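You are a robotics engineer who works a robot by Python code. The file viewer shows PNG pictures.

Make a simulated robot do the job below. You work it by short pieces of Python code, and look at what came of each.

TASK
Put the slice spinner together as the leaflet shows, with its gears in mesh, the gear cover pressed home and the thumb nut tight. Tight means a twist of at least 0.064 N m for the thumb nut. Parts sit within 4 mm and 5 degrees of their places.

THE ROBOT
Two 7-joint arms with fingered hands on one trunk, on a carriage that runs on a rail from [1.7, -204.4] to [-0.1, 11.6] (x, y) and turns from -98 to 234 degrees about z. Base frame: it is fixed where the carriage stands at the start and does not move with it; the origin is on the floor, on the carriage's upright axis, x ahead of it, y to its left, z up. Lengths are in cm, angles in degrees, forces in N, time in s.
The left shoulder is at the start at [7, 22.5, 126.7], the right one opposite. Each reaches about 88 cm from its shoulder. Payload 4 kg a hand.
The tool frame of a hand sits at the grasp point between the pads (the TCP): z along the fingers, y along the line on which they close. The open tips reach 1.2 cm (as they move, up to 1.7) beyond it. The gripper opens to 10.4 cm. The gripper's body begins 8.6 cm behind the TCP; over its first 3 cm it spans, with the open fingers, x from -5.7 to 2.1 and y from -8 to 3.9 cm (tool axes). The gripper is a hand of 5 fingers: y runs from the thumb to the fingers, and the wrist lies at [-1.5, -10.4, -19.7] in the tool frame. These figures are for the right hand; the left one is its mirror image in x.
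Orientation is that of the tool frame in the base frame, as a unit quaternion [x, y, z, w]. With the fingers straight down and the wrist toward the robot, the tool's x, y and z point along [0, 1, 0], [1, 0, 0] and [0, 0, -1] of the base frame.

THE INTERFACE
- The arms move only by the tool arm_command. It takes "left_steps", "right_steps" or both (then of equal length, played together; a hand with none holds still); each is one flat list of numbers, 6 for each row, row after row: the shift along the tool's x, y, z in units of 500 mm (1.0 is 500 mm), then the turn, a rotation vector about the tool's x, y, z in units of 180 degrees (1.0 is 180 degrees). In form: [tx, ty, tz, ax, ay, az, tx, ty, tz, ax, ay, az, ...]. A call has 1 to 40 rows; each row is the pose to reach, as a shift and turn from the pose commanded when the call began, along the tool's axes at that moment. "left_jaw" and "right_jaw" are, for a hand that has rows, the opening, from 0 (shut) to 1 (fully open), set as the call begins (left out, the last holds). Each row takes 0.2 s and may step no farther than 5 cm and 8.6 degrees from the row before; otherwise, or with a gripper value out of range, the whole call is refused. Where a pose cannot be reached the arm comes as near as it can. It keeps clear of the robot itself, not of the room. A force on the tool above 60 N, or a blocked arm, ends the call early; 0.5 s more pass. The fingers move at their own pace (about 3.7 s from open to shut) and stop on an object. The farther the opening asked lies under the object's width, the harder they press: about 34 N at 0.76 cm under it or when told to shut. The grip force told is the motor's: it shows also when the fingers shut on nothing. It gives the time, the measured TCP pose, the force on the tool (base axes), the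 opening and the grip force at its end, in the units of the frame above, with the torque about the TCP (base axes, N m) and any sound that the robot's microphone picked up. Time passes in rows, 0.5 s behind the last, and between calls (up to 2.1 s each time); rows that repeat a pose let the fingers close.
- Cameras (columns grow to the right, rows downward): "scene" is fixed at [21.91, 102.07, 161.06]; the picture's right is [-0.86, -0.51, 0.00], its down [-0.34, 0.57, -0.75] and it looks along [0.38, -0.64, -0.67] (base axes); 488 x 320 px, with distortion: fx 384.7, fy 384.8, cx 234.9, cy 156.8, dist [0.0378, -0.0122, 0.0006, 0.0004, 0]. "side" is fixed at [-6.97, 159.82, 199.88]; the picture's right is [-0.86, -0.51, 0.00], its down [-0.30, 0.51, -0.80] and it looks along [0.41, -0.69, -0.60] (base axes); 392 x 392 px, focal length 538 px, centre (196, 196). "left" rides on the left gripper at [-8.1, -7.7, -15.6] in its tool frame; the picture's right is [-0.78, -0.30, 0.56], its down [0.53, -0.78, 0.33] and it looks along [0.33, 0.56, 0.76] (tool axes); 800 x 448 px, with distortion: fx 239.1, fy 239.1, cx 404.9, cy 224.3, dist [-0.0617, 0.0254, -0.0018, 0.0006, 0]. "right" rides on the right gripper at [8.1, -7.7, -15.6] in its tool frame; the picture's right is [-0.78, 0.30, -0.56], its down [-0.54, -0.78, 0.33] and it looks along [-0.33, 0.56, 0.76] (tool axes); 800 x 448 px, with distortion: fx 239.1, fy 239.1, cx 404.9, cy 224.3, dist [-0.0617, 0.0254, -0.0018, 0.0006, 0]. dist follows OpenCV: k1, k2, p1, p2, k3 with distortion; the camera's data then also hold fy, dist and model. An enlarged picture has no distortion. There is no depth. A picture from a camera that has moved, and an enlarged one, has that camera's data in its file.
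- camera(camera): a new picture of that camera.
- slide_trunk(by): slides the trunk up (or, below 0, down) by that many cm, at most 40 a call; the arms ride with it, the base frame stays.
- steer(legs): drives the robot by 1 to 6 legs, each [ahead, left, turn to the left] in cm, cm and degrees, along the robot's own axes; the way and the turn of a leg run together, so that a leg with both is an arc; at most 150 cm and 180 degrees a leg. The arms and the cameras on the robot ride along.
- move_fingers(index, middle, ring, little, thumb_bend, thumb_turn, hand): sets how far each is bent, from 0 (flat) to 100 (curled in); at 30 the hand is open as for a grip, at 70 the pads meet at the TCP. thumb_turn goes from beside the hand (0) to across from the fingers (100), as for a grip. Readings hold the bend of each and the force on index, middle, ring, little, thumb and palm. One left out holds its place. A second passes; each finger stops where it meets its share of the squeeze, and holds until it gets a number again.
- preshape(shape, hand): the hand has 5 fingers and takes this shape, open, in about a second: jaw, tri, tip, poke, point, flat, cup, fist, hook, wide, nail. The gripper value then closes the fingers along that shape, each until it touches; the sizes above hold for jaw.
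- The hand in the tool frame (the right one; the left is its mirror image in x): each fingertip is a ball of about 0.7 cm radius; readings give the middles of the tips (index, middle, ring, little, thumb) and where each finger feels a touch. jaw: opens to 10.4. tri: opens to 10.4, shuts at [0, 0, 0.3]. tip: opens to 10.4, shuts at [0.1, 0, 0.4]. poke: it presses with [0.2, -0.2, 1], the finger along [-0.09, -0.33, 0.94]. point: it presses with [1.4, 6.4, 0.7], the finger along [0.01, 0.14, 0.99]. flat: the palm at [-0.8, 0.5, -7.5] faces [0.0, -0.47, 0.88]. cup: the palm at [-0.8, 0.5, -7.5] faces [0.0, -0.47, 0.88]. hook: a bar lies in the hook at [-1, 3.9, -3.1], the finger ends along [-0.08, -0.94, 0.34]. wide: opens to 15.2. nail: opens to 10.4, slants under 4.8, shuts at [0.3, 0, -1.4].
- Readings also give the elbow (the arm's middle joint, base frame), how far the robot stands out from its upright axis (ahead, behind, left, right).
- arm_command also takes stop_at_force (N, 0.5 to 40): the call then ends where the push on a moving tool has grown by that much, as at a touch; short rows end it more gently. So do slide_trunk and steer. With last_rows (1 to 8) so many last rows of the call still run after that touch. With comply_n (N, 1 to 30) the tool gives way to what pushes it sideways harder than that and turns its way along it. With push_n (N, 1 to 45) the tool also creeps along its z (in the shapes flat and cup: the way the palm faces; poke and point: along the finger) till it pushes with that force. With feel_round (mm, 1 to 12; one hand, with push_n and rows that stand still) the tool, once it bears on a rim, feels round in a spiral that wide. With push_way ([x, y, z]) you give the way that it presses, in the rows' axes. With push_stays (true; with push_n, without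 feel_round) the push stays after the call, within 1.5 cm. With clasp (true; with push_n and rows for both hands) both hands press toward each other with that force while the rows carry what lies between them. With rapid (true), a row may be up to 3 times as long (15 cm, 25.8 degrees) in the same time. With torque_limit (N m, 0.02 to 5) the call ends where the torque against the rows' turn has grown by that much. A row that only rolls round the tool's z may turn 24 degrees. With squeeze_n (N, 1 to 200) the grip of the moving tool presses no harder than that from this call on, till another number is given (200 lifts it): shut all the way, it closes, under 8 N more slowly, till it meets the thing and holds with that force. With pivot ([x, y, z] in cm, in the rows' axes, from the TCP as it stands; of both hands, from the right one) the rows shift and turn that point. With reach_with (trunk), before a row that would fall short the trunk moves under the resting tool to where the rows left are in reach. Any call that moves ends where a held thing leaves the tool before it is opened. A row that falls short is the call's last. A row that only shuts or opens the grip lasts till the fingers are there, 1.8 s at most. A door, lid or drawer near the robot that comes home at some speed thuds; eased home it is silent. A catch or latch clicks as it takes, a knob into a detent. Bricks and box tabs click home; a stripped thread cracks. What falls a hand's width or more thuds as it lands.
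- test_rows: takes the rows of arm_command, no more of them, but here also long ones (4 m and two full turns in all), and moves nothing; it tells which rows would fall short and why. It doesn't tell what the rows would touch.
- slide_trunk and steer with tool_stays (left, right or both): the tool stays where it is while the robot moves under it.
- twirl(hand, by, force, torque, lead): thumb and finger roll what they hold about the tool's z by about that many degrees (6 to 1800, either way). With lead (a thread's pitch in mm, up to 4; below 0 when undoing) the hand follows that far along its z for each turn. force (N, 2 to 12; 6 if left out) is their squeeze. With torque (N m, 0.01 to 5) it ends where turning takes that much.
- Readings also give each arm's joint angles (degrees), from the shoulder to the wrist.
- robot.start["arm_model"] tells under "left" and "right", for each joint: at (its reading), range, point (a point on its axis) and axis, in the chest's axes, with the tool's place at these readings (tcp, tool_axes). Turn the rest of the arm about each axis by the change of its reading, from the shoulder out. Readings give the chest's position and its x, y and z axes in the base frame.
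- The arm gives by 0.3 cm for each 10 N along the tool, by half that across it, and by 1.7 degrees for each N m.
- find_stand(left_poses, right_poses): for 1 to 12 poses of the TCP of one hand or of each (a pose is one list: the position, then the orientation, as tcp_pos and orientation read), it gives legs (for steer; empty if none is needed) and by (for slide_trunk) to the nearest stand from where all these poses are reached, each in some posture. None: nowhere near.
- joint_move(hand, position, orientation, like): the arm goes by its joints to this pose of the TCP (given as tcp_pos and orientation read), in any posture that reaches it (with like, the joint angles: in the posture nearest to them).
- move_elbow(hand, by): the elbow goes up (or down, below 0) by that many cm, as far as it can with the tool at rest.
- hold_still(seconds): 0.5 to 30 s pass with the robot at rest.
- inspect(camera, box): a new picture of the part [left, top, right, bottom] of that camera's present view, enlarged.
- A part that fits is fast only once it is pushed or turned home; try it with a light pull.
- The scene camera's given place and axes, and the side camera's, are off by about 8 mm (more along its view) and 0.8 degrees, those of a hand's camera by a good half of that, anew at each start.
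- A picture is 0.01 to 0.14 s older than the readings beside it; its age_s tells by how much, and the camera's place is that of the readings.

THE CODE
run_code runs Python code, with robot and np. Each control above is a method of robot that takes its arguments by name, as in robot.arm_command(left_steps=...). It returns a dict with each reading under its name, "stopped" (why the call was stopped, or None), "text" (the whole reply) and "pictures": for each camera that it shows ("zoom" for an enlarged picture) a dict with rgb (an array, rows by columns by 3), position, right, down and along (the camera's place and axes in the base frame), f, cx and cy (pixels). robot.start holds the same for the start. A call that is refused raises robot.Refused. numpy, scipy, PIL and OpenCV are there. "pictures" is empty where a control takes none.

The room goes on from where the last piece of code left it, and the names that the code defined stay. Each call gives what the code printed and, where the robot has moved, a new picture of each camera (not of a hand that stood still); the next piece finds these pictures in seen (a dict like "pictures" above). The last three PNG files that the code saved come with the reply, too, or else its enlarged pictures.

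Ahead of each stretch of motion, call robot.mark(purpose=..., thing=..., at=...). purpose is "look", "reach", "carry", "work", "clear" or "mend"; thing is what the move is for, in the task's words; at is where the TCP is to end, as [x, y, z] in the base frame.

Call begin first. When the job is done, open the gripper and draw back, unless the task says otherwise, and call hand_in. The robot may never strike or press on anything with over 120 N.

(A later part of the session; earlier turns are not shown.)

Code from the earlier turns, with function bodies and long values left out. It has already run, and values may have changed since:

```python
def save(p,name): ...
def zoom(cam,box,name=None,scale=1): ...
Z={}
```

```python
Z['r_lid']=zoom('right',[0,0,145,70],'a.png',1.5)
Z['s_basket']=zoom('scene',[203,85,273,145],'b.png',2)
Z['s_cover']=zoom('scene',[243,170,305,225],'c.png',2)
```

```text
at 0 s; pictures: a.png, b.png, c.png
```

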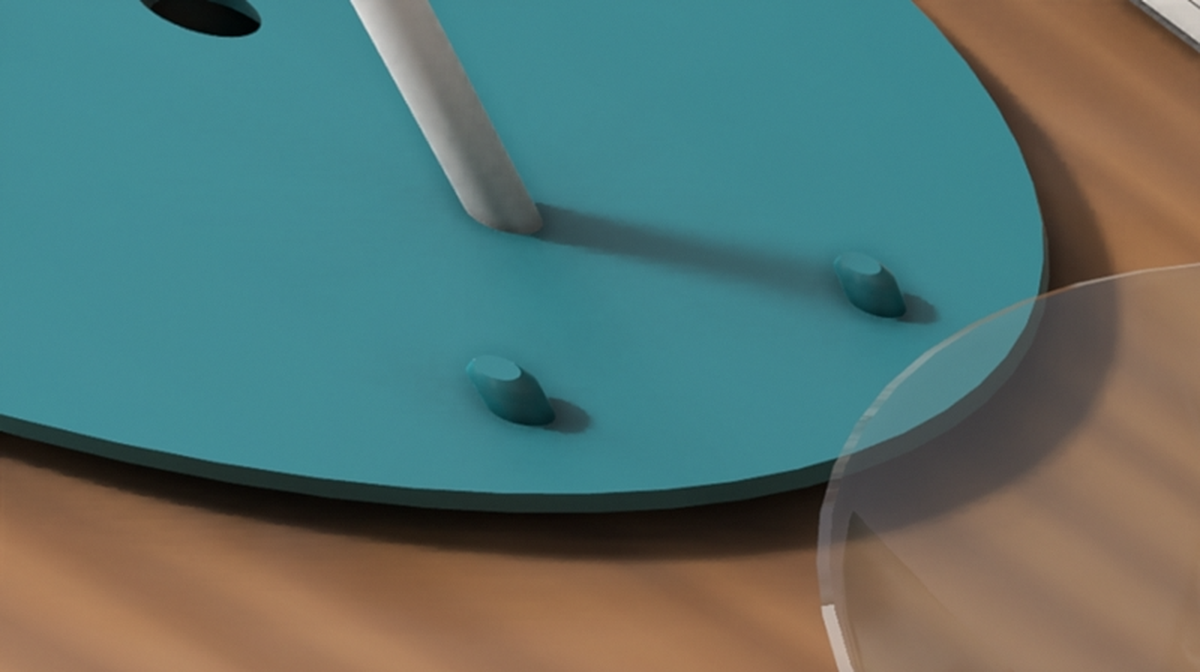

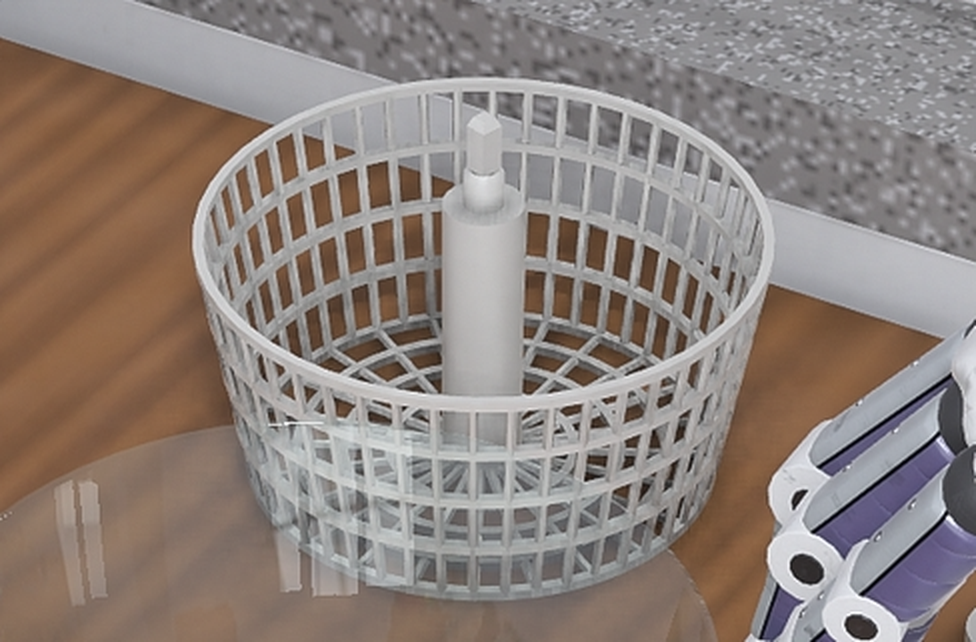

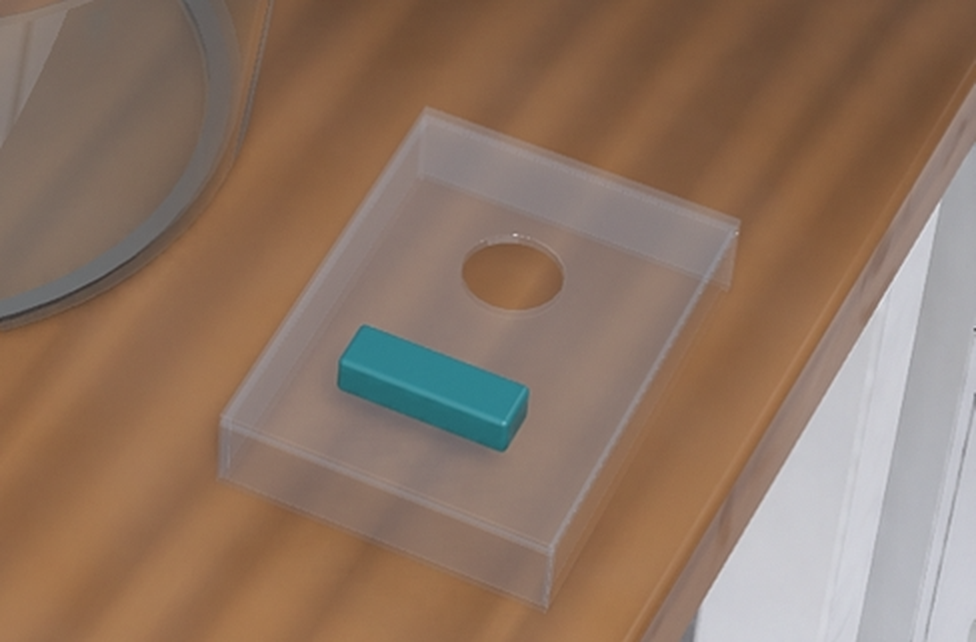

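```python
Z['d_lid']=zoom('side',[102,220,182,300],'a.png',2)
Z['d_bowl']=zoom('side',[155,140,255,240],'b.png',2)
Z['d_gears']=zoom('side',[160,205,260,305],'c.png',2)
for k,z in Z.items(): print(k,{a:(np.round(b,3) if a!='rgb' else b.shape) for a,b in z.items()})
```

```text
r_basket {'position': array([ 36.87,  14.32, 134.35]), 'right': array([ 0.294, -0.777,  0.557]), 'down': array([-0.777, -0.534, -0.335]), 'along': array([ 0.557, -0.334, -0.76 ]), 'f': np.float64(1046.5), 'cx': np.float64(668.1), 'cy': np.float64(510.6), 'age_s': np.float64(0.024), 'rgb': (448, 800, 3)}
r_crank {'position': array([ 36.87,  14.32, 134.35]), 'right': array([ 0.294, -0.777,  0.557]), 'down': array([-0.777, -0.534, -0.335]), 'along': array([ 0.557, -0.334, -0.76 ]), 'f': np.float64(1043.6), 'cx': np.float64(911.9), 'cy': np.float64(174.6), 'age_s': np.float64(0.024), 'rgb': (448, 800, 3)}
r_cover {'position': array([ 36.87,  14.32, 134.35]), 'right': array([ 0.294, -0.777,  0.557]), 'down': array([-0.777, -0.534, -0.335]), 'along': array([ 0.557, -0.334, -0.76 ]), 'f': np.float64(1140.6), 'cx': np.float64(1813.3), 'cy': np.float64(439.3), 'age_s': np.float64(0.024), 'rgb': (448, 800, 3)}
l_basket {'position': array([ 31.84,  40.33, 129.22]), 'right': array([-0.297, -0.776, -0.557]), 'down': array([-0.776,  0.536, -0.332]), 'along': array([ 0.556,  0.334, -0.761]), 'f': np.float64(929.4), 'cx': np.float64(-240.7), 'cy': np.float64(899.6), 'age_s': np.float64(0.043), 'rgb': (448, 800, 3)}
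l_crank {'position': array([ 31.84,  40.33, 129.22]), 'right': array([-0.297, -0.776, -0.557]), 'down': array([-0.776,  0.536, -0.332]), 'along': array([ 0.556,  0.334, -0.761]), 'f': np.float64(1090.5), 'cx': np.float64(-748.6), 'cy': np.float64(708.7), 'age_s': np.float64(0.043), 'rgb': (448, 800, 3)}
l_cover {'position': array([ 31.84,  40.33, 129.22]), 'right': array([-0.297, -0.776, -0.557]), 'down': array([-0.776,  0.536, -0.332]), 'along': array([ 0.556,  0.334, -0.761]), 'f': np.float64(1305.4), 'cx': np.float64(-269.0), 'cy': np.float64(218.5), 'age_s': np.float64(0.043), 'rgb': (448, 800, 3)}
s_lid {'position': array([ 21.91, 102.07, 161.06]), 'right': array([-0.862, -0.508,  0.   ]), 'down': array([-0.338,  0.573, -0.747]), 'along': array([ 0.379, -0.643, -0.665]), 'f': np.float64(1379.4), 'cx': np.float64(538.1), 'cy': np.float64(-154.2), 'age_s': np.float64(0.036), 'rgb': (321, 488, 3)}
s_gears {'position': array([ 21.91, 102.07, 161.06]), 'right': array([-0.862, -0.508,  0.   ]), 'down': array([-0.338,  0.573, -0.747]), 'along': array([ 0.379, -0.643, -0.665]), 'f': np.float64(2076.8), 'cx': np.float64(364.4), 'cy': np.float64(-447.7), 'age_s': np.float64(0.036), 'rgb': (321, 488, 3)}
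l_gear {'position': array([ 31.84,  40.33, 129.22]), 'right': array([-0.297, -0.776, -0.557]), 'down': array([-0.776,  0.536, -0.332]), 'along': array([ 0.556,  0.334, -0.761]), 'f': np.float64(1917.0), 'cx': np.float64(318.1), 'cy': np.float64(-206.3), 'age_s': np.float64(0.043), 'rgb': (448, 800, 3)}
r_bowl {'position': array([ 36.87,  14.32, 134.35]), 'right': array([ 0.294, -0.777,  0.557]), 'down': array([-0.777, -0.534, -0.335]), 'along': array([ 0.557, -0.334, -0.76 ]), 'f': np.float64(665.4), 'cx': np.float64(992.9), 'cy': np.float64(572.5), 'age_s': np.float64(0.024), 'rgb': (448, 800, 3)}
l_bowl {'position': array([ 31.84,  40.33, 129.22]), 'right': array([-0.297, -0.776, -0.557]), 'down': array([-0.776,  0.536, -0.332]), 'along': array([ 0.556,  0.334, -0.761]), 'f': np.float64(830.9), 'cx': np.float64(149.7), 'cy': np.float64(514.8), 'age_s': np.float64(0.043), 'rgb': (448, 800, 3)}
s_bowl {'position': array([ 21.91, 102.07, 161.06]), 'right': array([-0.862, -0.508,  0.   ]), 'down': array([-0.338,  0.573, -0.747]), 'along': array([ 0.379, -0.643, -0.665]), 'f': np.float64(1454.8), 'cx': np.float64(289.0), 'cy': np.float64(139.0), 'age_s': np.float64(0.036), 'rgb': (321, 488, 3)}
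r_lid {'position': array([ 36.87,  14.32, 134.35]), 'right': array([ 0.294, -0.777,  0.557]), 'down': array([-0.777, -0.534, -0.335]), 'along': array([ 0.557, -0.334, -0.76 ]), 'f': np.float64(1336.2), 'cx': np.float64(2221.8), 'cy': np.float64(1266.5), 'age_s': np.float64(0.024), 'rgb': (448, 800, 3)}
s_basket {'position': array([ 21.91, 102.07, 161.06]), 'right': array([-0.862, -0.508,  0.   ]), 'down': array([-0.338,  0.573, -0.747]), 'along': array([ 0.379, -0.643, -0.665]), 'f': np.float64(2059.6), 'cx': np.float64(227.3), 'cy': np.float64(384.0), 'age_s': np.float64(0.036), 'rgb': (321, 488, 3)}
s_cover {'position': array([ 21.91, 102.07, 161.06]), 'right': array([-0.862, -0.508,  0.   ]), 'down': array([-0.338,  0.573, -0.747]), 'along': array([ 0.379, -0.643, -0.665]), 'f': np.float64(2249.1), 'cx': np.float64(15.6), 'cy': np.float64(-77.1), 'age_s': np.float64(0.036), 'rgb': (321, 488, 3)}
d_lid {'position': array([ -6.97, 159.82, 199.88]), 'right': array([-0.861, -0.508,  0.   ]), 'down': array([-0.303,  0.513, -0.803]), 'along': array([ 0.408, -0.692, -0.596]), 'f': np.float64(2638.7), 'cx': np.float64(460.6), 'cy': np.float64(-117.6), 'age_s': np.float64(0.056), 'rgb': (392, 392, 3)}
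d_bowl {'position': array([ -6.97, 159.82, 199.88]), 'right': array([-0.861, -0.508,  0.   ]), 'down': array([-0.303,  0.513, -0.803]), 'along': array([ 0.408, -0.692, -0.596]), 'f': np.float64(2110.9), 'cx': np.float64(160.7), 'cy': np.float64(219.5), 'age_s': np.float64(0.056), 'rgb': (392, 392, 3)}
d_gears {'position': array([ -6.97, 159.82, 199.88]), 'right': array([-0.861, -0.508,  0.   ]), 'down': array([-0.303,  0.513, -0.803]), 'along': array([ 0.408, -0.692, -0.596]), 'f': np.float64(2110.9), 'cx': np.float64(141.1), 'cy': np.float64(-35.3), 'age_s': np.float64(0.056), 'rgb': (392, 392, 3)}
at 0 s; pictures: a.png, b.png, c.png
```

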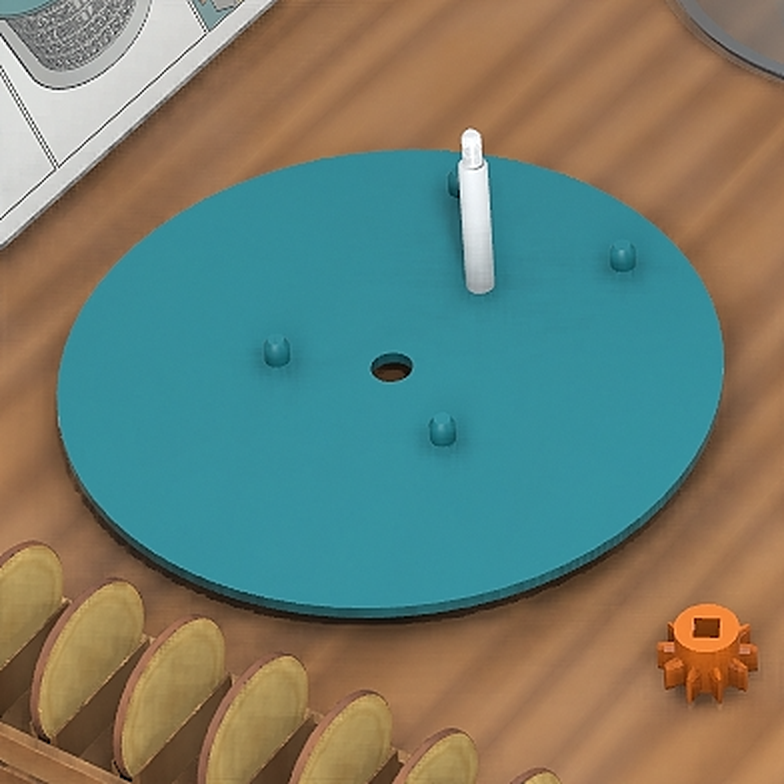

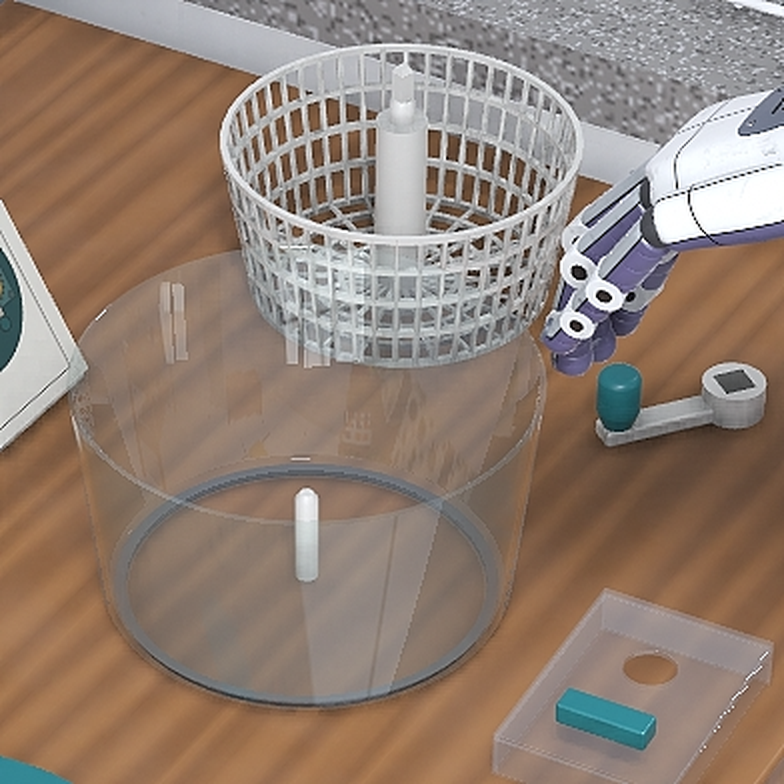

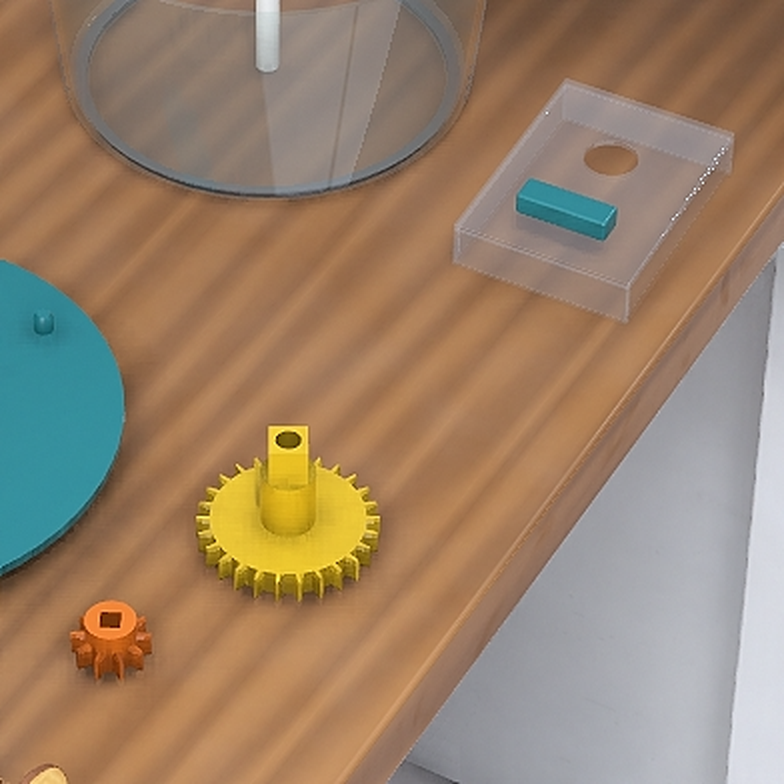

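```python
from scipy.spatial.transform import Rotation as Rot, Slerp
from scipy.optimize import least_squares
import cv2
np.set_printoptions(precision=2,suppress=True,linewidth=160)
CAMN={'r':'right','l':'left','s':'scene','d':'side'}
SC={}
for k in Z: Z[k]['cam']=CAMN[k[0]]; Z[k]['s']=1.5 if k[0] in 'rl' else 2
CORR={c:np.zeros(6) for c in CAMN.values()}
def campose(z,corr=None):
    c=(CORR if corr is None else corr)[z['cam']]
    R=np.array([z['right'],z['down'],z['along']]).T
    U,_,Vt=np.linalg.svd(R);R=U@Vt
    return np.array(z['position'])+R@c[:3], R@Rot.from_rotvec(np.radians(c[3:])).as_matrix()
def proj(z,P,corr=None):
    if isinstance(z,str): z=Z[z]
    p,R=campose(z,corr); q=(np.asarray(P)-p)@R
    return np.stack([z['f']*q[...,0]/q[...,2]+z['cx'],z['f']*q[...,1]/q[...,2]+z['cy']],-1)*z['s']
def ray(z,uv,corr=None):
    if isinstance(z,str): z=Z[z]
    p,R=campose(z,corr); uv=np.asarray(uv,float)/z['s']
    d=np.stack([(uv[...,0]-z['cx'])/z['f'],(uv[...,1]-z['cy'])/z['f'],np.ones(uv.shape[:-1])],-1)@R.T
    return p,d/np.linalg.norm(d,axis=-1,keepdims=True)
def onz(z,uv,h):
    p,d=ray(z,uv); return p+d*((h-p[2])/d[...,2])[...,None]
def tri(obs):
    A=np.zeros((3,3));b=np.zeros(3)
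    for k,uv in obs.items():
        p,d=ray(k,uv);M=np.eye(3)-np.outer(d,d);A+=M;b+=M@p
    return np.linalg.solve(A,b)
OBS={
'pin_top':{'r_bowl':(668,390),'l_bowl':(606,386),'s_bowl':(480,332),'d_bowl':(307,491)},
'pin_base':{'r_bowl':(676,459),'l_bowl':(638,451),'s_bowl':(482,423),'d_bowl':(307,575)},
'shaft_top':{'r_basket':(655,234),'l_basket':(558,100),'s_basket':(484,123),'d_bowl':(403,70)},
'cov_hole':{'r_cover':(731,385),'l_cover':(618,282),'s_cover':(513,273),'d_gears':(611,158)},
'cov_a':{'r_cover':(1098,355),'l_cover':(676,40),'s_cover':(427,107),'d_gears':(566,79)},
'cov_b':{'r_cover':(800,638),'l_cover':(941,320),'s_cover':(741,221),'d_gears':(734,133)},
'cov_c':{'r_cover':(66,327),'l_cover':(426,614),'s_cover':(552,547),'d_gears':(628,287)},
'cov_d':{'r_cover':(489,57),'l_cover':(231,328),'s_cover':(219,417),'d_gears':(454,226)},
'crank_hole':{'r_crank':(591,287),'l_crank':(452,331),'d_bowl':(734,381)},
'gear_top':{'l_gear':(488,282),'s_gears':(595,122),'d_gears':(288,440)},
'pinion_top':{'s_gears':(256,483),'d_gears':(110,620),'d_lid':(706,627)},
'peg_b':{'r_lid':(497,368),'s_lid':(710,161),'d_lid':(623,246)},
'nut_top':{'r_crank':(671,542),'l_crank':(1003,275)},
'post_base':{'r_lid':(505,216),'s_lid':(574,200),'d_lid':(480,285)},
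'post_top':{'s_lid':(552,76),'d_lid':(471,133)},
'lid_hole':{'s_lid':(482,292),'d_lid':(391,366)},
'leaf':{'r_bowl':(1043,391),'l_bowl':(626,116),'s_bowl':(243,162),'d_bowl':(88,367)},
}
PT={}
def bundle(verbose=True):
    names=list(OBS); cams=list(CORR)
    x0=np.concatenate([np.concatenate([CORR[c] for c in cams])]+[tri(OBS[n]) for n in names])
    def res(x):
        corr={c:x[6*i:6*i+6] for i,c in enumerate(cams)};out=[]
        for c in cams:
            s=np.array([.5,.5,.8,.5,.5,.5])*(0.55 if c in('left','right') else 1)
            out.append(corr[c]/s)
        for j,n in enumerate(names):
            P=x[24+3*j:27+3*j]
            for k,uv in OBS[n].items():
                z=Z[k]; sig=np.hypot(1.5, z['f']*z['s']*z.get('angsig',0.0004))
                out.append((proj(k,P,corr)-uv)/sig)
        return np.concatenate(out)
    r=least_squares(res,x0,loss='soft_l1',f_scale=2)
    for i,c in enumerate(cams): CORR[c]=r.x[6*i:6*i+6]
    for j,n in enumerate(names): PT[n]=r.x[24+3*j:27+3*j]
    if verbose:
        for c in cams: print(c,CORR[c])
        for n in names: print(n,PT[n],{k:tuple(np.round(proj(k,PT[n])-uv,0)) for k,uv in OBS[n].items()} if verbose>1 else np.round([np.linalg.norm(proj(k,PT[n])-uv) for k,uv in OBS[n].items()],1))
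bundle()
```

```text
right [-0.02  0.11  0.05 -0.13 -0.13  0.37]
left [-0.08  0.02 -0.17 -0.09 -0.04 -0.5 ]
scene [-0.65 -0.16  0.72  0.48 -0.01  0.01]
side [ 0.26  0.09 -0.17 -0.24  0.21 -0.16]
pin_top [64.95 37.2  90.63] [0.8 0.7 0.8 1. ]
pin_base [64.99 37.26 86.11] [0.9 1.6 0.5 1. ]
shaft_top [72.93 15.09 97.4 ] [1.1 1.6 2.1 1.6]
cov_hole [48.62 36.97 87.69] [0.4 0.8 1.  0.5]
cov_a [52.66 33.26 87.68] [1.4 0.4 1.8 0.7]
cov_b [44.92 32.88 87.58] [1.6 1.7 1.1 2.5]
cov_c [44.47 43.63 87.66] [1.  1.5 0.4 1.7]
cov_d [52.21 43.99 87.64] [0.1 0.1 0.3 0.6]
crank_hole [54.79 16.31 87.22] [0.3 0.3 0.8]
gear_top [50.09 60.87 90.6 ] [0.2 0.7 0.6]
pinion_top [52.62 69.4  87.36] [0.3 0.5 0.7]
peg_b [63.66 56.86 87.57] [0.1 0.6 1.2]
nut_top [49.33 10.74 87.53] [0.2 0.2]
post_base [67.04 60.   86.72] [0.6 1.3 0.4]
post_top [67.04 59.97 93.04] [0.1 0.1]
lid_hole [67.28 64.53 86.79] [0.  0.1]
leaf [81.49 29.19 86.03] [1.6 3.3 1.4 1.4]
at 0 s; pictures: none, as the robot has not moved
```

```python
def fitcirc(obs,x0,fix={}):
    # horizontal circle: cx,cy,z,r
    idx=[i for i in range(4) if i not in fix]
    def full(x):
        v=np.array(x0,float); v[idx]=x
        for i in fix: v[i]=fix[i]
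        return v
    def res(x):
        v=full(x);o=[]
        for k,pts in obs.items():
            P=onz(k,np.array(pts),v[2]); o.append(np.linalg.norm(P[:,:2]-v[:2],axis=1)-v[3])
        return np.concatenate(o)
    r=least_squares(res,np.array(x0,float)[idx]); return full(r.x),np.round(np.abs(r.fun).max(),3)
print('bowl rim',fitcirc({'r_bowl':[(237,200),(470,42),(350,60),(960,355),(720,514),(275,295),(560,492),(900,480)],'l_bowl':[(296,400),(700,36),(875,190),(490,548),(700,468),(360,517)],'s_bowl':[(187,230),(767,215),(480,404),(257,100),(300,367),(660,357)],'d_bowl':[(70,385),(548,385),(310,523),(103,312)]},[65,37,96,9]))
print('bowl foot outer',fitcirc({'r_bowl':[(413,420),(600,308),(890,505),(720,630),(500,565)],'l_bowl':[(454,500),(715,277),(868,410),(615,640)],'s_bowl':[(257,440),(706,440),(482,281),(482,594)]},[65,37,86,8]))
print('basket rim',fitcirc({'r_basket':[(336,230),(510,80),(843,385),(660,541),(450,452),(720,163)],'l_basket':[(261,360),(420,476),(947,85),(700,385),(450,108)],'s_basket':[(192,245),(485,77),(775,240),(485,407)]},[73,15,94,6]))
print('basket bottom',fitcirc({'r_basket':[(570,607),(420,557),(330,430),(680,572)],'l_basket':[(480,629),(360,580),(700,556),(830,430)],'s_basket':[(485,600),(600,582),(700,515),(280,530)]},[73,15,86,6]))
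print('lid top',fitcirc({'r_lid':[(0,414),(300,479),(560,493),(800,467),(1043,230),(915,0),(1000,112)],'s_lid':[(156,350),(520,52),(800,270),(430,577),(250,167),(720,462),(700,101)],'d_lid':[(58,400),(410,149),(724,360),(370,607),(150,225),(640,515)]},[67,64,86.8,9]))
print('lid lower edge',fitcirc({'r_lid':[(0,432),(300,497),(560,512),(800,485)],'d_lid':[(370,617),(200,582),(550,578)]},[67,64,86.5,9.4],{0:67.28,1:64.53}))
print('lid hole',fitcirc({'s_lid':[(462,294),(502,290),(483,276),(480,308)],'d_lid':[(370,367),(413,366),(391,352),(391,381)]},[67,64,86.8,.6]))
print('column top',fitcirc({'r_basket':[(592,280),(606,254),(660,300),(640,321),(608,308)],'l_basket':[(516,212),(540,229),(580,212),(612,175),(600,161)],'s_basket':[(442,203),(526,203),(484,227),(460,222),(510,221)]},[73,15,95,1]))
print('cover hole',fitcirc({'r_cover':[(645,385),(817,388),(735,334),(725,438)],'l_cover':[(556,287),(681,277),(625,229),(612,336)],'s_cover':[(461,270),(565,275),(513,233),(513,314)]},[48.6,37,87.7,1.2]))
print('gear disc top root',fitcirc({'l_gear':[(640,153),(769,300),(610,503),(474,370),(740,420),(730,195)],'s_gears':[(454,243),(743,240),(598,365),(500,332),(700,328)]},[50,60.9,86.7,2.8]))
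print('gear bore',fitcirc({'l_gear':[(464,287),(513,277),(492,253),(485,312)],'s_gears':[(571,122),(619,122),(595,101),(595,143)]},[50,60.9,90.6,.5]))
print('pinion hub',fitcirc({'s_gears':[(207,485),(306,481),(260,438),(253,528)],'d_lid':[(674,627),(739,627),(706,603),(706,651)]},[52.6,69.4,87.4,1],{2:87.36}))
print('crank hub',fitcirc({'r_crank':[(535,285),(646,288),(590,239),(592,335)],'l_crank':[(363,350),(542,315),(475,276),(425,387)]},[54.8,16.3,87.2,1.3]))
for n,o in {'gsq1':{'l_gear':(485,220),'s_gears':(560,92)},'gsq2':{'l_gear':(542,267),'s_gears':(632,92)},'gsq3':{'l_gear':(495,345),'s_gears':(632,153)},'gsq4':{'l_gear':(436,297),'s_gears':(557,153)},
 'gsq2b':{'l_gear':(593,286),'s_gears':(633,140)},'gsq3b':{'l_gear':(548,361),'s_gears':(632,200)},
 'csq1':{'r_crank':(554,269),'l_crank':(405,365)},'csq2':{'r_crank':(607,256),'l_crank':(407,310)},'csq3':{'r_crank':(628,303),'l_crank':(499,296)},'csq4':{'r_crank':(575,317),'l_crank':(497,352)},
 'knob':{'r_crank':(519,85),'l_crank':(131,327),'d_bowl':(620,376)},
 'tab1':{'r_cover':(490,146),'l_cover':(336,331),'s_cover':(339,361)},'tab2':{'r_cover':(566,181),'l_cover':(388,300),'s_cover':(362,324)},'tab3':{'r_cover':(366,321),'l_cover':(493,443),'s_cover':(529,385)},'tab4':{'r_cover':(284,285),'l_cover':(440,476),'s_cover':(507,423)},
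 'cov_c_low':{'s_cover':(546,611),'d_gears':(627,323),'l_cover':(450,630)},'cov_d_low':{'s_cover':(219,477),'d_gears':(454,263)},
 'peg_a':{'r_lid':(860,264),'s_lid':(567,79)},'peg_c':{'s_lid':(522,357),'d_lid':(442,418)},'peg_d':{'s_lid':(371,266),'d_lid':(276,340)},
 'post_sh':{'s_lid':(556,101),'d_lid':(473,163)},
 }.items():
    P=tri(o);PT[n]=P;print(n,P,[np.round(np.linalg.norm(proj(k,P)-uv),1) for k,uv in o.items()])
print('pinion sq',onz('s_gears',[(240,465),(278,466),(273,502),(234,500)],87.36))
print('pinion tips',onz('s_gears',[(184,500),(336,505),(325,465),(315,545),(277,569),(229,567),(193,539)],86.6))
print('gear tips',onz('s_gears',[(430,238),(767,237),(575,389),(617,389)],86.6))
print('nut',onz('r_crank',[(616,545),(725,541),(671,492),(671,592)],87.4))
```

```text
bowl rim (array([64.95, 37.15, 96.6 ,  9.96]), np.float64(0.217))
bowl foot outer (array([65.  , 37.19, 85.75,  8.28]), np.float64(0.114))
basket rim (array([73.  , 15.04, 93.51,  8.46]), np.float64(0.136))
basket bottom (array([73.07, 15.01, 85.63,  7.17]), np.float64(0.164))
lid top (array([67.23, 64.54, 86.8 , 10.32]), np.float64(0.229))
lid lower edge (array([67.28, 64.53, 85.88,  9.85]), np.float64(0.118))
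lid hole (array([67.3 , 64.5 , 86.75,  0.65]), np.float64(0.025))
column top (array([73.05, 14.99, 94.57,  1.19]), np.float64(0.118))
cover hole (array([48.63, 36.97, 87.65,  1.17]), np.float64(0.071))
gear disc top root (array([50.08, 60.87, 86.59,  2.99]), np.float64(0.027))
gear bore (array([50.08, 60.87, 90.6 ,  0.48]), np.float64(0.018))
pinion hub (array([52.62, 69.37, 87.36,  0.96]), np.float64(0.016))
crank hub (array([54.82, 16.31, 87.19,  1.46]), np.float64(0.011))
gsq1 [51.09 60.59 90.55] [np.float64(0.4), np.float64(0.3)]
gsq2 [49.83 59.87 90.58] [np.float64(0.9), np.float64(0.7)]
gsq3 [49.07 61.11 90.59] [np.float64(0.9), np.float64(0.7)]
gsq4 [50.34 61.88 90.59] [np.float64(0.2), np.float64(0.2)]
gsq2b [49.82 59.9  88.98] [np.float64(1.0), np.float64(0.8)]
gsq3b [49.09 61.13 88.98] [np.float64(0.4), np.float64(0.3)]
csq1 [54.68 17.38 87.27] [np.float64(1.1), np.float64(1.5)]
csq2 [55.84 16.45 87.24] [np.float64(0.1), np.float64(0.1)]
csq3 [54.92 15.25 87.21] [np.float64(0.1), np.float64(0.2)]
csq4 [53.76 16.19 87.24] [np.float64(0.8), np.float64(1.1)]
knob [58.35 20.86 89.01] [np.float64(2.6), np.float64(3.5), np.float64(0.7)]
tab1 [50.37 42.07 88.64] [np.float64(0.6), np.float64(1.1), np.float64(0.7)]
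tab2 [50.42 40.87 88.66] [np.float64(1.5), np.float64(1.6), np.float64(0.6)]
tab3 [46.52 40.69 88.72] [np.float64(1.5), np.float64(1.6), np.float64(0.4)]
tab4 [46.47 41.87 88.68] [np.float64(0.9), np.float64(1.4), np.float64(0.5)]
cov_c_low [44.5  43.52 85.52] [np.float64(2.9), np.float64(1.4), np.float64(3.8)]
cov_d_low [52.22 43.83 85.5 ] [np.float64(0.8), np.float64(0.4)]
peg_a [70.   56.5  87.68] [np.float64(0.4), np.float64(0.2)]
peg_c [64.2  66.15 87.42] [np.float64(0.2), np.float64(0.2)]
peg_d [70.7  65.85 87.34] [np.float64(0.9), np.float64(1.0)]
post_sh [67.01 60.02 91.88] [np.float64(0.3), np.float64(0.3)]
pinion sq [[53.11 69.24 87.36]
 [52.46 68.88 87.36]
 [52.09 69.56 87.36]
 [52.77 69.91 87.36]]
pinion tips [[53.92 70.07 86.6 ]
 [51.3  68.65 86.6 ]
 [51.98 68.05 86.6 ]
 [51.17 69.56 86.6 ]
 [51.51 70.35 86.6 ]
 [52.33 70.78 86.6 ]
 [53.28 70.66 86.6 ]]
gear tips [[53.06 62.68 86.6 ]
 [47.08 59.13 86.6 ]
 [48.62 64.12 86.6 ]
 [47.9  63.7  86.6 ]]
nut [[48.62 11.93 87.4 ]
 [50.06  9.48 87.4 ]
 [50.59 11.44 87.4 ]
 [48.15 10.03 87.4 ]]
at 0 s; pictures: none, as the robot has not moved
```

```python
def Zm(key,cam,box,name=None,s=None):
    if s is None: s=1.5 if cam in('left','right') else 2
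    z=zoom(cam,box,name,s); z['cam']=cam; z['s']=s; Z[key]=z; return z
Zm('s_hand','scene',[255,85,365,180],'a.png')
Zm('s_rack','scene',[175,0,400,130],'b.png')
Zm('r_rack','right',[320,115,560,375],'c.png')
for k,v in robot.start['pictures'].items(): print(k,{a:b for a,b in v.items() if a!='rgb'})
```

```text
scene {'position': array([ 21.91, 102.07, 161.06]), 'right': array([-0.86, -0.51,  0.  ]), 'down': array([-0.34,  0.57, -0.75]), 'along': array([ 0.38, -0.64, -0.67]), 'f': 384.7, 'cx': 234.9, 'cy': 156.8, 'fy': 384.8, 'dist': array([ 0.04, -0.01,  0.  ,  0.  ,  0.  ]), 'model': 'radial', 'age_s': 0.036}
right {'position': array([ 36.87,  14.32, 134.35]), 'right': array([ 0.29, -0.78,  0.56]), 'down': array([-0.78, -0.53, -0.33]), 'along': array([ 0.56, -0.33, -0.76]), 'f': 239.1, 'cx': 404.9, 'cy': 224.3, 'fy': 239.1, 'dist': array([-0.06,  0.03, -0.  ,  0.  ,  0.  ]), 'model': 'radial', 'age_s': 0.024}
left {'position': array([ 31.84,  40.33, 129.22]), 'right': array([-0.3 , -0.78, -0.56]), 'down': array([-0.78,  0.54, -0.33]), 'along': array([ 0.56,  0.33, -0.76]), 'f': 239.1, 'cx': 404.9, 'cy': 224.3, 'fy': 239.1, 'dist': array([-0.06,  0.03, -0.  ,  0.  ,  0.  ]), 'model': 'radial', 'age_s': 0.043}
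side {'position': array([ -6.97, 159.82, 199.88]), 'right': array([-0.86, -0.51,  0.  ]), 'down': array([-0.3 ,  0.51, -0.8 ]), 'along': array([ 0.41, -0.69, -0.6 ]), 'f': 538.5, 'cx': 196.0, 'cy': 196.0, 'age_s': 0.056}
at 0 s; pictures: a.png, b.png, c.png
```

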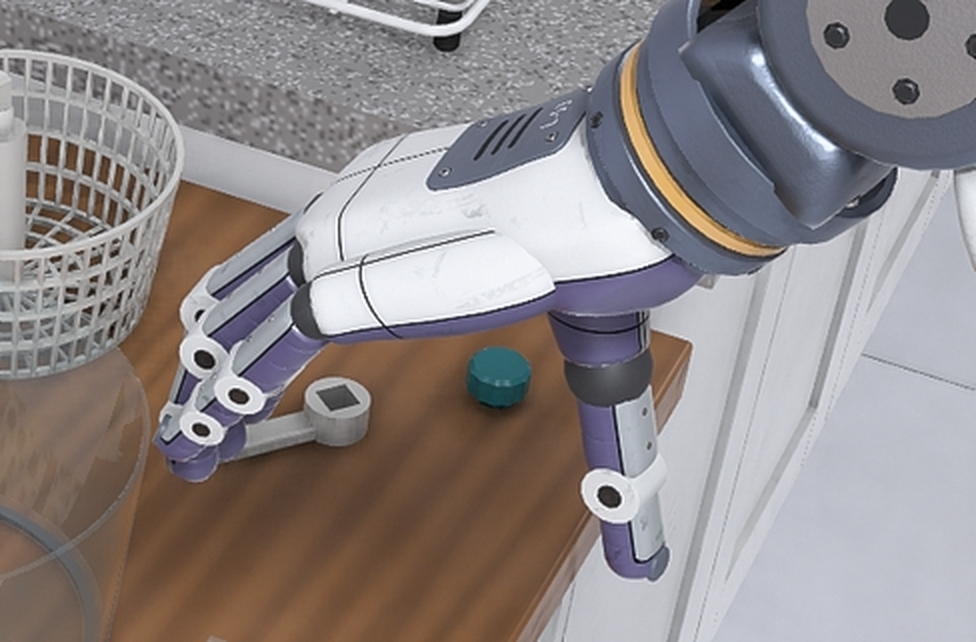

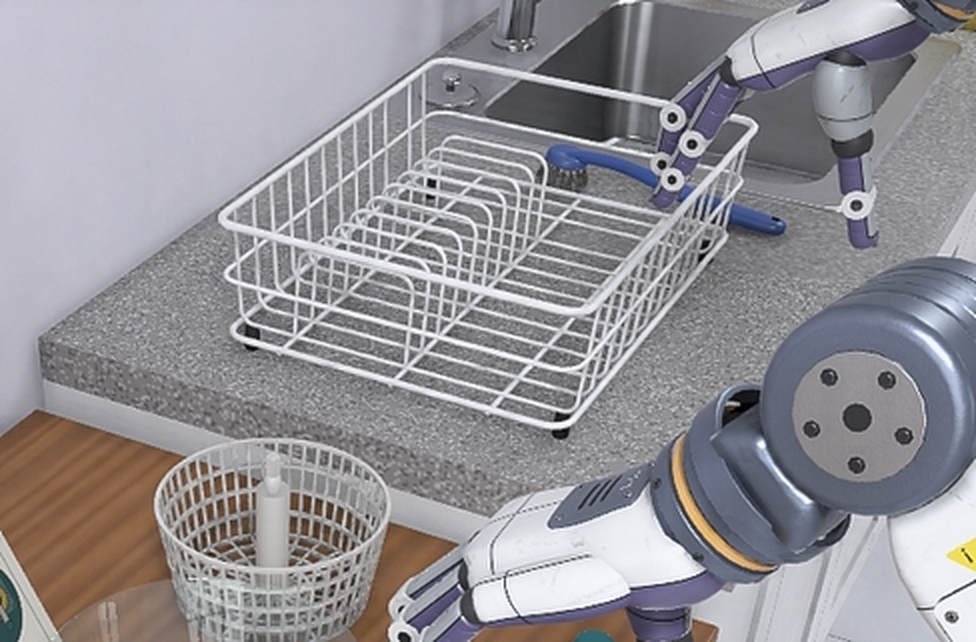

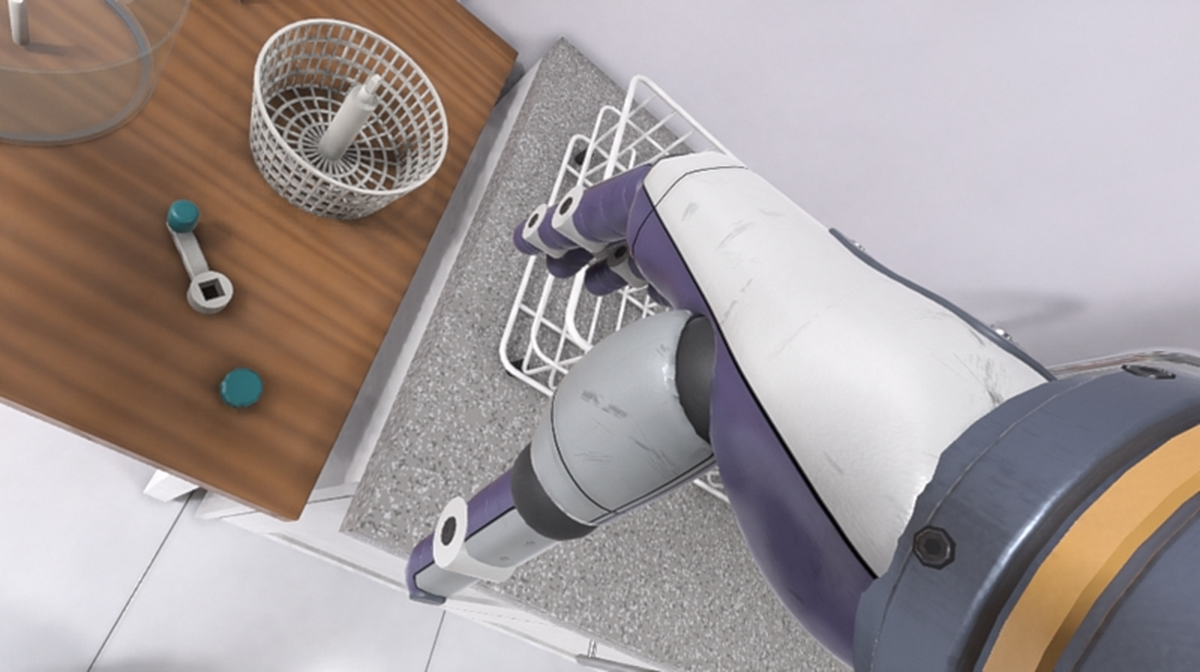

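```python
print('rack top corner',tri({'s_rack':(222,215),'r_rack':(637,78)}),'counter corner',tri({'s_rack':(38,338),'r_rack':(562,37)}),'rack low front',tri({'s_rack':(562,424),'r_rack':(503,362)}))
print('rack front top',onz('s_rack',(588,312),101))
print('table corner',onz('r_rack',(298,520),85.6),onz('r_rack',(0,398),85.6))
Z['s0']=dict(robot.start['pictures']['scene'],cam='scene',s=1);Z['d0']=dict(robot.start['pictures']['side'],cam='side',s=1)
print('leaflet top',tri({'s0':(137,53),'d0':(126,115)}),tri({'s0':(3,128),'d0':(40,170)}),onz('d0',(90,256),85.6),'chips',onz('d0',(165,327),85.6),onz('d0',(172,315),85.6),onz('d0',(104,280),85.6))
AM=robot.start['arm_model']
def fk(h,q,full=False):
    m=AM[h];R=np.eye(3);t=np.zeros(3);pts=[]
    for i in range(7):
        a=np.array(m['axis'][i]);p=np.array(m['point'][i]);pts.append(R@p+t)
        Ri=Rot.from_rotvec(a/np.linalg.norm(a)*np.radians(q[i]-m['at'][i])).as_matrix()
        t=t+R@(p-Ri@p);R=R@Ri
    T=np.array(m['tool_axes']).T
    return (R@np.array(m['tcp'])+t,R@T)+((pts,) if full else ())
def Rz(a): return Rot.from_euler('z',a,degrees=True).as_matrix()
R0=np.array([[0,1,0],[1,0,0],[0,0,-1.]]).T
def Rd(yaw): return Rz(yaw)@R0
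def ik(h,P,R,chest,head,q0=None,w=0.002):
    m=AM[h];rg=np.array(m['range']);q0=np.array(m['at'] if q0 is None else q0,float)
    Pc=Rz(-head)@(np.array(P)-np.array(chest));Rc=Rz(-head)@R
    def res(q):
        p,r=fk(h,q);return np.concatenate([p-Pc,Rot.from_matrix(r@Rc.T).as_rotvec()*30,w*(q-q0)])
    r=least_squares(res,np.clip(q0,rg[:,0]+3,rg[:,1]-3),bounds=(rg[:,0]+2,rg[:,1]-2))
    el=Rz(head)@fk(h,r.x,True)[2][3]+np.array(chest)
    return r.x,np.linalg.norm(r.fun[:6]),el
for head in (10,15,20):
  ch=[0,11.5,126.7];print('head',head)
  for h,P,yaw in [('right',[73,15,93.5],20),('right',[65,37.2,107],40),('right',[65,37.2,95],40),('right',[65,37.2,100],10),('right',[65,37.2,100],90),('right',[54.8,16.3,87],-38),('right',[49.3,10.7,87],20),('left',[67,60,89],0),('left',[67,60,89],-45),('left',[67,60,89],-93),('left',[67,60,89],87),('left',[52.6,69.4,88],20),('left',[65,37.2,100],0)]:
    q,e,el=ik(h,P,Rd(yaw),ch,head);print(h,P,yaw,np.round(q),round(e,2),el)
```

```text
rack top corner [ 89.23  -5.   103.1 ] counter corner [105.06  -0.14  90.54] rack low front [59.51 -6.03 92.96]
rack front top [ 59.79  -9.06 101.  ]
table corner [43.03  2.19 85.6 ] [42.58 22.73 85.6 ]
leaflet top [ 94.62  32.18 113.19] [ 96.75  71.16 112.55] [82.15 71.19 85.6 ] chips [47.22 82.52 85.6 ] [47.84 78.08 85.6 ] [72.07 77.09 85.6 ]
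head 10
right [73, 15, 93.5] 20 [  82.   21. -100.   65. -120.   47. -131.] 0.0 [ 44.17 -13.98 121.6 ]
right [65, 37.2, 107] 40 [  90.   -4.  -89.   52. -109.   58. -148.] 0.0 [ 43.26   0.85 126.48]
right [65, 37.2, 95] 40 [  80.   -6.  -96.   46. -114.   47. -147.] 0.0 [ 42.3    2.   120.62]
right [65, 37.2, 100] 10 [  87.  -12. -100.   46. -121.   64. -111.] 0.0 [ 41.45   5.22 124.43]
right [65, 37.2, 100] 90 [ 100.    1. -123.   73.  -90.   20. -170.] 11.66 [ 43.8   -2.59 131.6 ]
right [54.8, 16.3, 87] -38 [  77.   11. -108.   87. -131.   94.  -48.] 0.0 [ 43.78  -8.31 118.26]
right [49.3, 10.7, 87] 20 [  78.   37. -114.  116. -155.   63.  -87.] 0.0 [ 41.08 -23.48 119.93]
left [67, 60, 89] 0 [ 50.  19.  -5.  45.  30. -61. -23.] 0.0 [ 26.58  50.18 107.48]
left [67, 60, 89] -45 [ 70.  19.   8.   7.  37. -69. -86.] 2.44 [ 31.42  51.32 117.69]
left [67, 60, 89] -93 [  72.   18.   -1.    7.   38.  -90. -123.] 8.8 [ 32.16  50.54 118.75]
left [67, 60, 89] 87 [ 70.   5. -26.   9. -11. -72.  86.] 0.07 [ 34.63  42.74 116.86]
left [52.6, 69.4, 88] 20 [ 24.  34.   1.  76.  31. -66.   1.] 0.0 [ 12.75  56.13 101.95]
left [65, 37.2, 100] 0 [-64. 145.  43.  96.  68. -30.  68.] 6.34 [ 25.77  57.56 137.95]
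head 15
right [73, 15, 93.5] 20 [  82.   29. -101.   71. -122.   47. -126.] 0.0 [ 45.71 -14.94 122.25]
right [65, 37.2, 107] 40 [  90.    5.  -90.   60. -111.   59. -143.] 0.0 [ 45.65  -0.26 126.83]
right [65, 37.2, 95] 40 [  81.    2.  -98.   56. -116.   47. -140.] 0.0 [ 44.92   0.8  121.27]
right [65, 37.2, 100] 10 [  88.   -3. -100.   55. -122.   67. -106.] 0.0 [ 44.18   4.17 124.9 ]
right [65, 37.2, 100] 90 [ 101.    8. -124.   76.  -90.   20. -170.] 10.67 [ 45.69  -2.45 131.98]
right [54.8, 16.3, 87] -38 [  76.   18. -107.   92. -131.   95.  -45.] 0.0 [ 45.61  -8.33 118.37]
right [49.3, 10.7, 87] 20 [  77.   44. -115.  119. -157.   65.  -84.] 0.0 [ 42.54 -23.26 120.2 ]
left [67, 60, 89] 0 [ 56.  12.  -6.  35.  27. -57. -26.] 0.0 [ 26.9   49.35 109.92]
left [67, 60, 89] -45 [ 71.  13.   6.   7.  37. -67. -85.] 3.78 [ 29.7   50.98 117.82]
left [67, 60, 89] -93 [  73.   12.   -5.    7.   39.  -88. -122.] 10.16 [ 30.38  50.29 118.89]
left [67, 60, 89] 87 [ 71.  -0. -27.   7. -12. -70.  86.] 1.63 [ 32.91  42.42 117.56]
left [52.6, 69.4, 88] 20 [ 31.  29.  -3.  72.  27. -66.  -1.] 0.0 [ 13.18  55.04 101.99]
left [65, 37.2, 100] 0 [-64. 145.  46.  99.  67. -29.  66.] 10.08 [ 21.68  59.57 138.03]
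head 20
right [73, 15, 93.5] 20 [  83.   37. -102.   77. -124.   48. -123.] 0.0 [ 47.05 -15.64 122.84]
right [65, 37.2, 107] 40 [  91.   13.  -91.   68. -112.   60. -138.] 0.0 [ 47.76  -1.05 127.16]
right [65, 37.2, 95] 40 [  82.   11.  -99.   64. -118.   48. -134.] 0.0 [ 47.2    0.01 121.92]
right [65, 37.2, 100] 10 [  88.    5. -100.   63. -124.   69. -101.] 0.0 [ 46.57   3.47 125.28]
right [65, 37.2, 100] 90 [ 102.   14. -125.   79.  -90.   21. -170.] 9.74 [ 47.47  -2.25 132.4 ]
right [54.8, 16.3, 87] -38 [  76.   24. -107.   96. -131.   97.  -42.] 0.0 [ 47.32  -8.22 118.53]
right [49.3, 10.7, 87] 20 [  77.   50. -115.  123. -159.   66.  -82.] 0.0 [ 43.85 -22.96 120.52]
left [67, 60, 89] 0 [ 66.   5.  -4.  16.  25. -49. -32.] 0.02 [ 27.85  48.62 115.  ]
left [67, 60, 89] -45 [ 72.   8.   4.   7.  36. -65. -84.] 5.22 [ 27.92  50.54 117.95]
left [67, 60, 89] -93 [  74.    7.   -5.    7.   39.  -86. -122.] 11.59 [ 28.54  49.93 119.04]
left [67, 60, 89] 87 [ 72.  -5. -29.   7. -12. -69.  87.] 3.24 [ 30.93  42.27 117.7 ]
left [52.6, 69.4, 88] 20 [ 36.  23.  -6.  67.  25. -66.  -4.] 0.0 [ 13.53  54.02 102.51]
left [65, 37.2, 100] 0 [-64. 145.  49. 101.  66. -27.  65.] 13.87 [ 17.43  61.23 138.11]
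at 0 s; pictures: none, as the robot has not moved
```

```python
LAST=dict(robot.start); CMD={}
def meas(h,r=None):
    r=r or LAST; return np.array(r[h+'_tcp_pos'],float),Rot.from_quat(r[h+'_orientation']).as_matrix()
def sync(h,rot=True):
    p,R=meas(h); CMD[h]=(p,R if rot or h not in CMD else CMD[h][1])
def yawtilt(R):
    y=R[:,1];return np.round(np.degrees(np.arctan2(y[1],y[0])),2),np.round(np.degrees(R[:2,2]),2)
def upd(r):
    LAST.update({k:v for k,v in r.items() if k!='pictures'}); return r
STD=set(robot.start.keys())
def rep(r,h,fing=True):
    p,R=meas(h,r)
    print('t',r.get('time_s'),'stop:',r['stopped'],'|',h,p,yawtilt(R),'F',r[h+'_ft_force'],'M',r[h+'_moment'],'gap',r[h+'_finger_gap'],'grip',r[h+'_grip_force'])
    if fing: print('  ff',r.get(h+'_finger forces'),'bend',r.get(h+'_bend'),'tips',np.array(r.get(h+'_fingertips')).tolist(),'\n  q',r.get(h+'_joint angles'),'elbow',r.get(h+'_elbow'),'chest',r.get('chest position'))
    ex={k:v for k,v in r.items() if k not in STD}
    if ex: print('  extra',ex)
    oth=[l for l in r['text'].split('\n') if l.split(':')[0] not in r]
    if oth: print('  text',oth)
def torows(h,poses,base=None):
    p0,Rb=base or CMD[h];out=[]
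    for p,R in poses:
        out+=list(Rb.T@(np.array(p)-p0)/50)+list(Rot.from_matrix(Rb.T@R).as_rotvec()/np.pi)
    return [float(x) for x in out]
def plan(h,wps,v=4.0,w=7.0,rnd=4.0,acc=1.3,start=None,vend=None):
    # smooth path through waypoints (p,R); v cm/row, w deg/row; corners rounded by rnd cm
    p0,Rb=start or CMD[h]
    X=[np.concatenate([p0,np.zeros(3)])]
    for p,R in wps: X.append(np.concatenate([np.array(p,float),np.degrees(Rot.from_matrix(R@Rb.T).as_rotvec())*v/w]))
    X=np.array(X);pts=[X[0]]
    for i in range(1,len(X)-1):
        a,b,c=X[i-1],X[i],X[i+1];la=np.linalg.norm(b-a);lc=np.linalg.norm(c-b)
        s=b+(a-b)/la*min(rnd,la*.49);e=b+(c-b)/lc*min(rnd,lc*.49)
        for t in np.linspace(0,1,12): pts.append((1-t)**2*s+2*t*(1-t)*b+t*t*e)
    pts.append(X[-1]);pts=np.array(pts);d=np.diff(pts,axis=0)
    S=np.concatenate([[0],np.cumsum(np.maximum(np.linalg.norm(d[:,:3],axis=1),np.linalg.norm(d[:,3:],axis=1)))]);L=S[-1]
    acc=min(acc,v/2)
    for n in range(1,400):
        k=np.arange(n);st=np.minimum(v,np.minimum(acc*(k+.7),acc*0.7*(n-k-.4)))
        if st.sum()>=L:break
    s=np.cumsum(st)/st.sum()*L
    Y=np.array([np.interp(s,S,pts[:,j]) for j in range(6)]).T
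    return [(y[:3],Rot.from_rotvec(np.radians(y[3:]*w/v)).as_matrix()@Rb) for y in Y]
def run(P,jaw={},quiet=False,**kw):
    n=max(len(x) for x in P.values());a={}
    for h in P:
        P[h]=P[h]+[P[h][-1]]*(n-len(P[h]));a[h+'_steps']=torows(h,P[h])
        if jaw.get(h) is not None:a[h+'_jaw']=float(jaw[h])
    r=upd(robot.arm_command(**a,**kw))
    for h in P:
        CMD[h]=(np.array(P[h][-1][0],float),P[h][-1][1])
        if r['stopped'] or 'push_n' in kw or 'comply_n' in kw:
            pm,Rm=meas(h); big=np.degrees(Rot.from_matrix(Rm@CMD[h][1].T).magnitude())>0.7
            sync(h,rot=big)
        if not quiet: rep(r,h)
    return r
def go(h,wps,jaw=None,v=4.0,w=7.0,rnd=4.0,hold=0,quiet=False,**kw):
    P=plan(h,wps,v,w,rnd);P=P+[P[-1]]*hold
    return run({h:P},{h:jaw},quiet,**kw)
def stay(h,n=1,jaw=None,**kw): return run({h:[CMD[h]]*n},{h:jaw},**kw)
def test(h,poses): 
    r=robot.test_rows(**{h+'_steps':torows(h,poses)});print(r['text'])
robot.mark(purpose='reach',thing='basket',at=[73,15,93.5])
r=upd(robot.steer(legs=[[0.87,10.98,10]]))
print(r['text'])
sync('left');sync('right')
```

```text
time_s: 1.9
left_tcp_pos: [30.58, 65.26, 113.87]
left_orientation: [0.643, 0.765, 0.001, 0.0]
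left_ft_force: [0.0, -0.5, 0.6]
left_moment: [0.0, 0.02, -0.02]
left_finger_gap: 10.38
left_grip_force: 0.0
left_shape: jaw
left_bend: [30.0, 30.0, 30.0, 30.0, 30.0, 97.0]
left_finger forces: [0.0, 0.0, 0.0, 0.1, 0.1, 0.0]
left_fingertips: [[-0.63, 5.8, 0.26], [1.11, 5.86, 0.36], [2.77, 5.97, -0.03], [4.28, 5.68, -1.86], [0.0, -5.91, 0.15]]
left_joint angles: [-20.5, 65.4, 52.8, 121.4, 75.3, -90.7, 11.0]
left_elbow: [-6.05, 64.94, 114.39]
right_tcp_pos: [42.92, 24.71, 118.88]
right_orientation: [0.643, 0.766, 0.0, -0.001]
right_ft_force: [0.0, 0.1, 0.1]
right_moment: [0.03, 0.05, -0.01]
right_finger_gap: 10.38
right_grip_force: 0.1
right_shape: jaw
right_bend: [30.0, 30.0, 30.0, 30.0, 30.0, 97.0]
right_finger forces: [0.0, 0.1, 0.0, 0.0, 0.0, 0.1]
right_fingertips: [[0.6, 5.86, 0.26], [-1.13, 6.0, 0.45], [-2.74, 5.85, -0.02], [-4.24, 5.72, -1.89], [-0.02, -5.96, 0.17]]
right_joint angles: [107.6, 10.9, -84.5, 111.9, -107.2, 98.5, -81.1]
right_elbow: [43.06, -8.81, 137.05]
trunk travel left (down, up): [-76.2, 17.8]
robot x, y, heading: [-0.1, 10.76, 9.9]
stands out: [52.3, 51.7, 60.5, 236.3]
chest position: [0.0, 10.75, 126.76]
chest axes: [[0.9848, 0.1735, 0.0001], [-0.1735, 0.9848, 0.0015], [0.0002, -0.0015, 1.0]]
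at 2 s; pictures: scene, right, left, side
```

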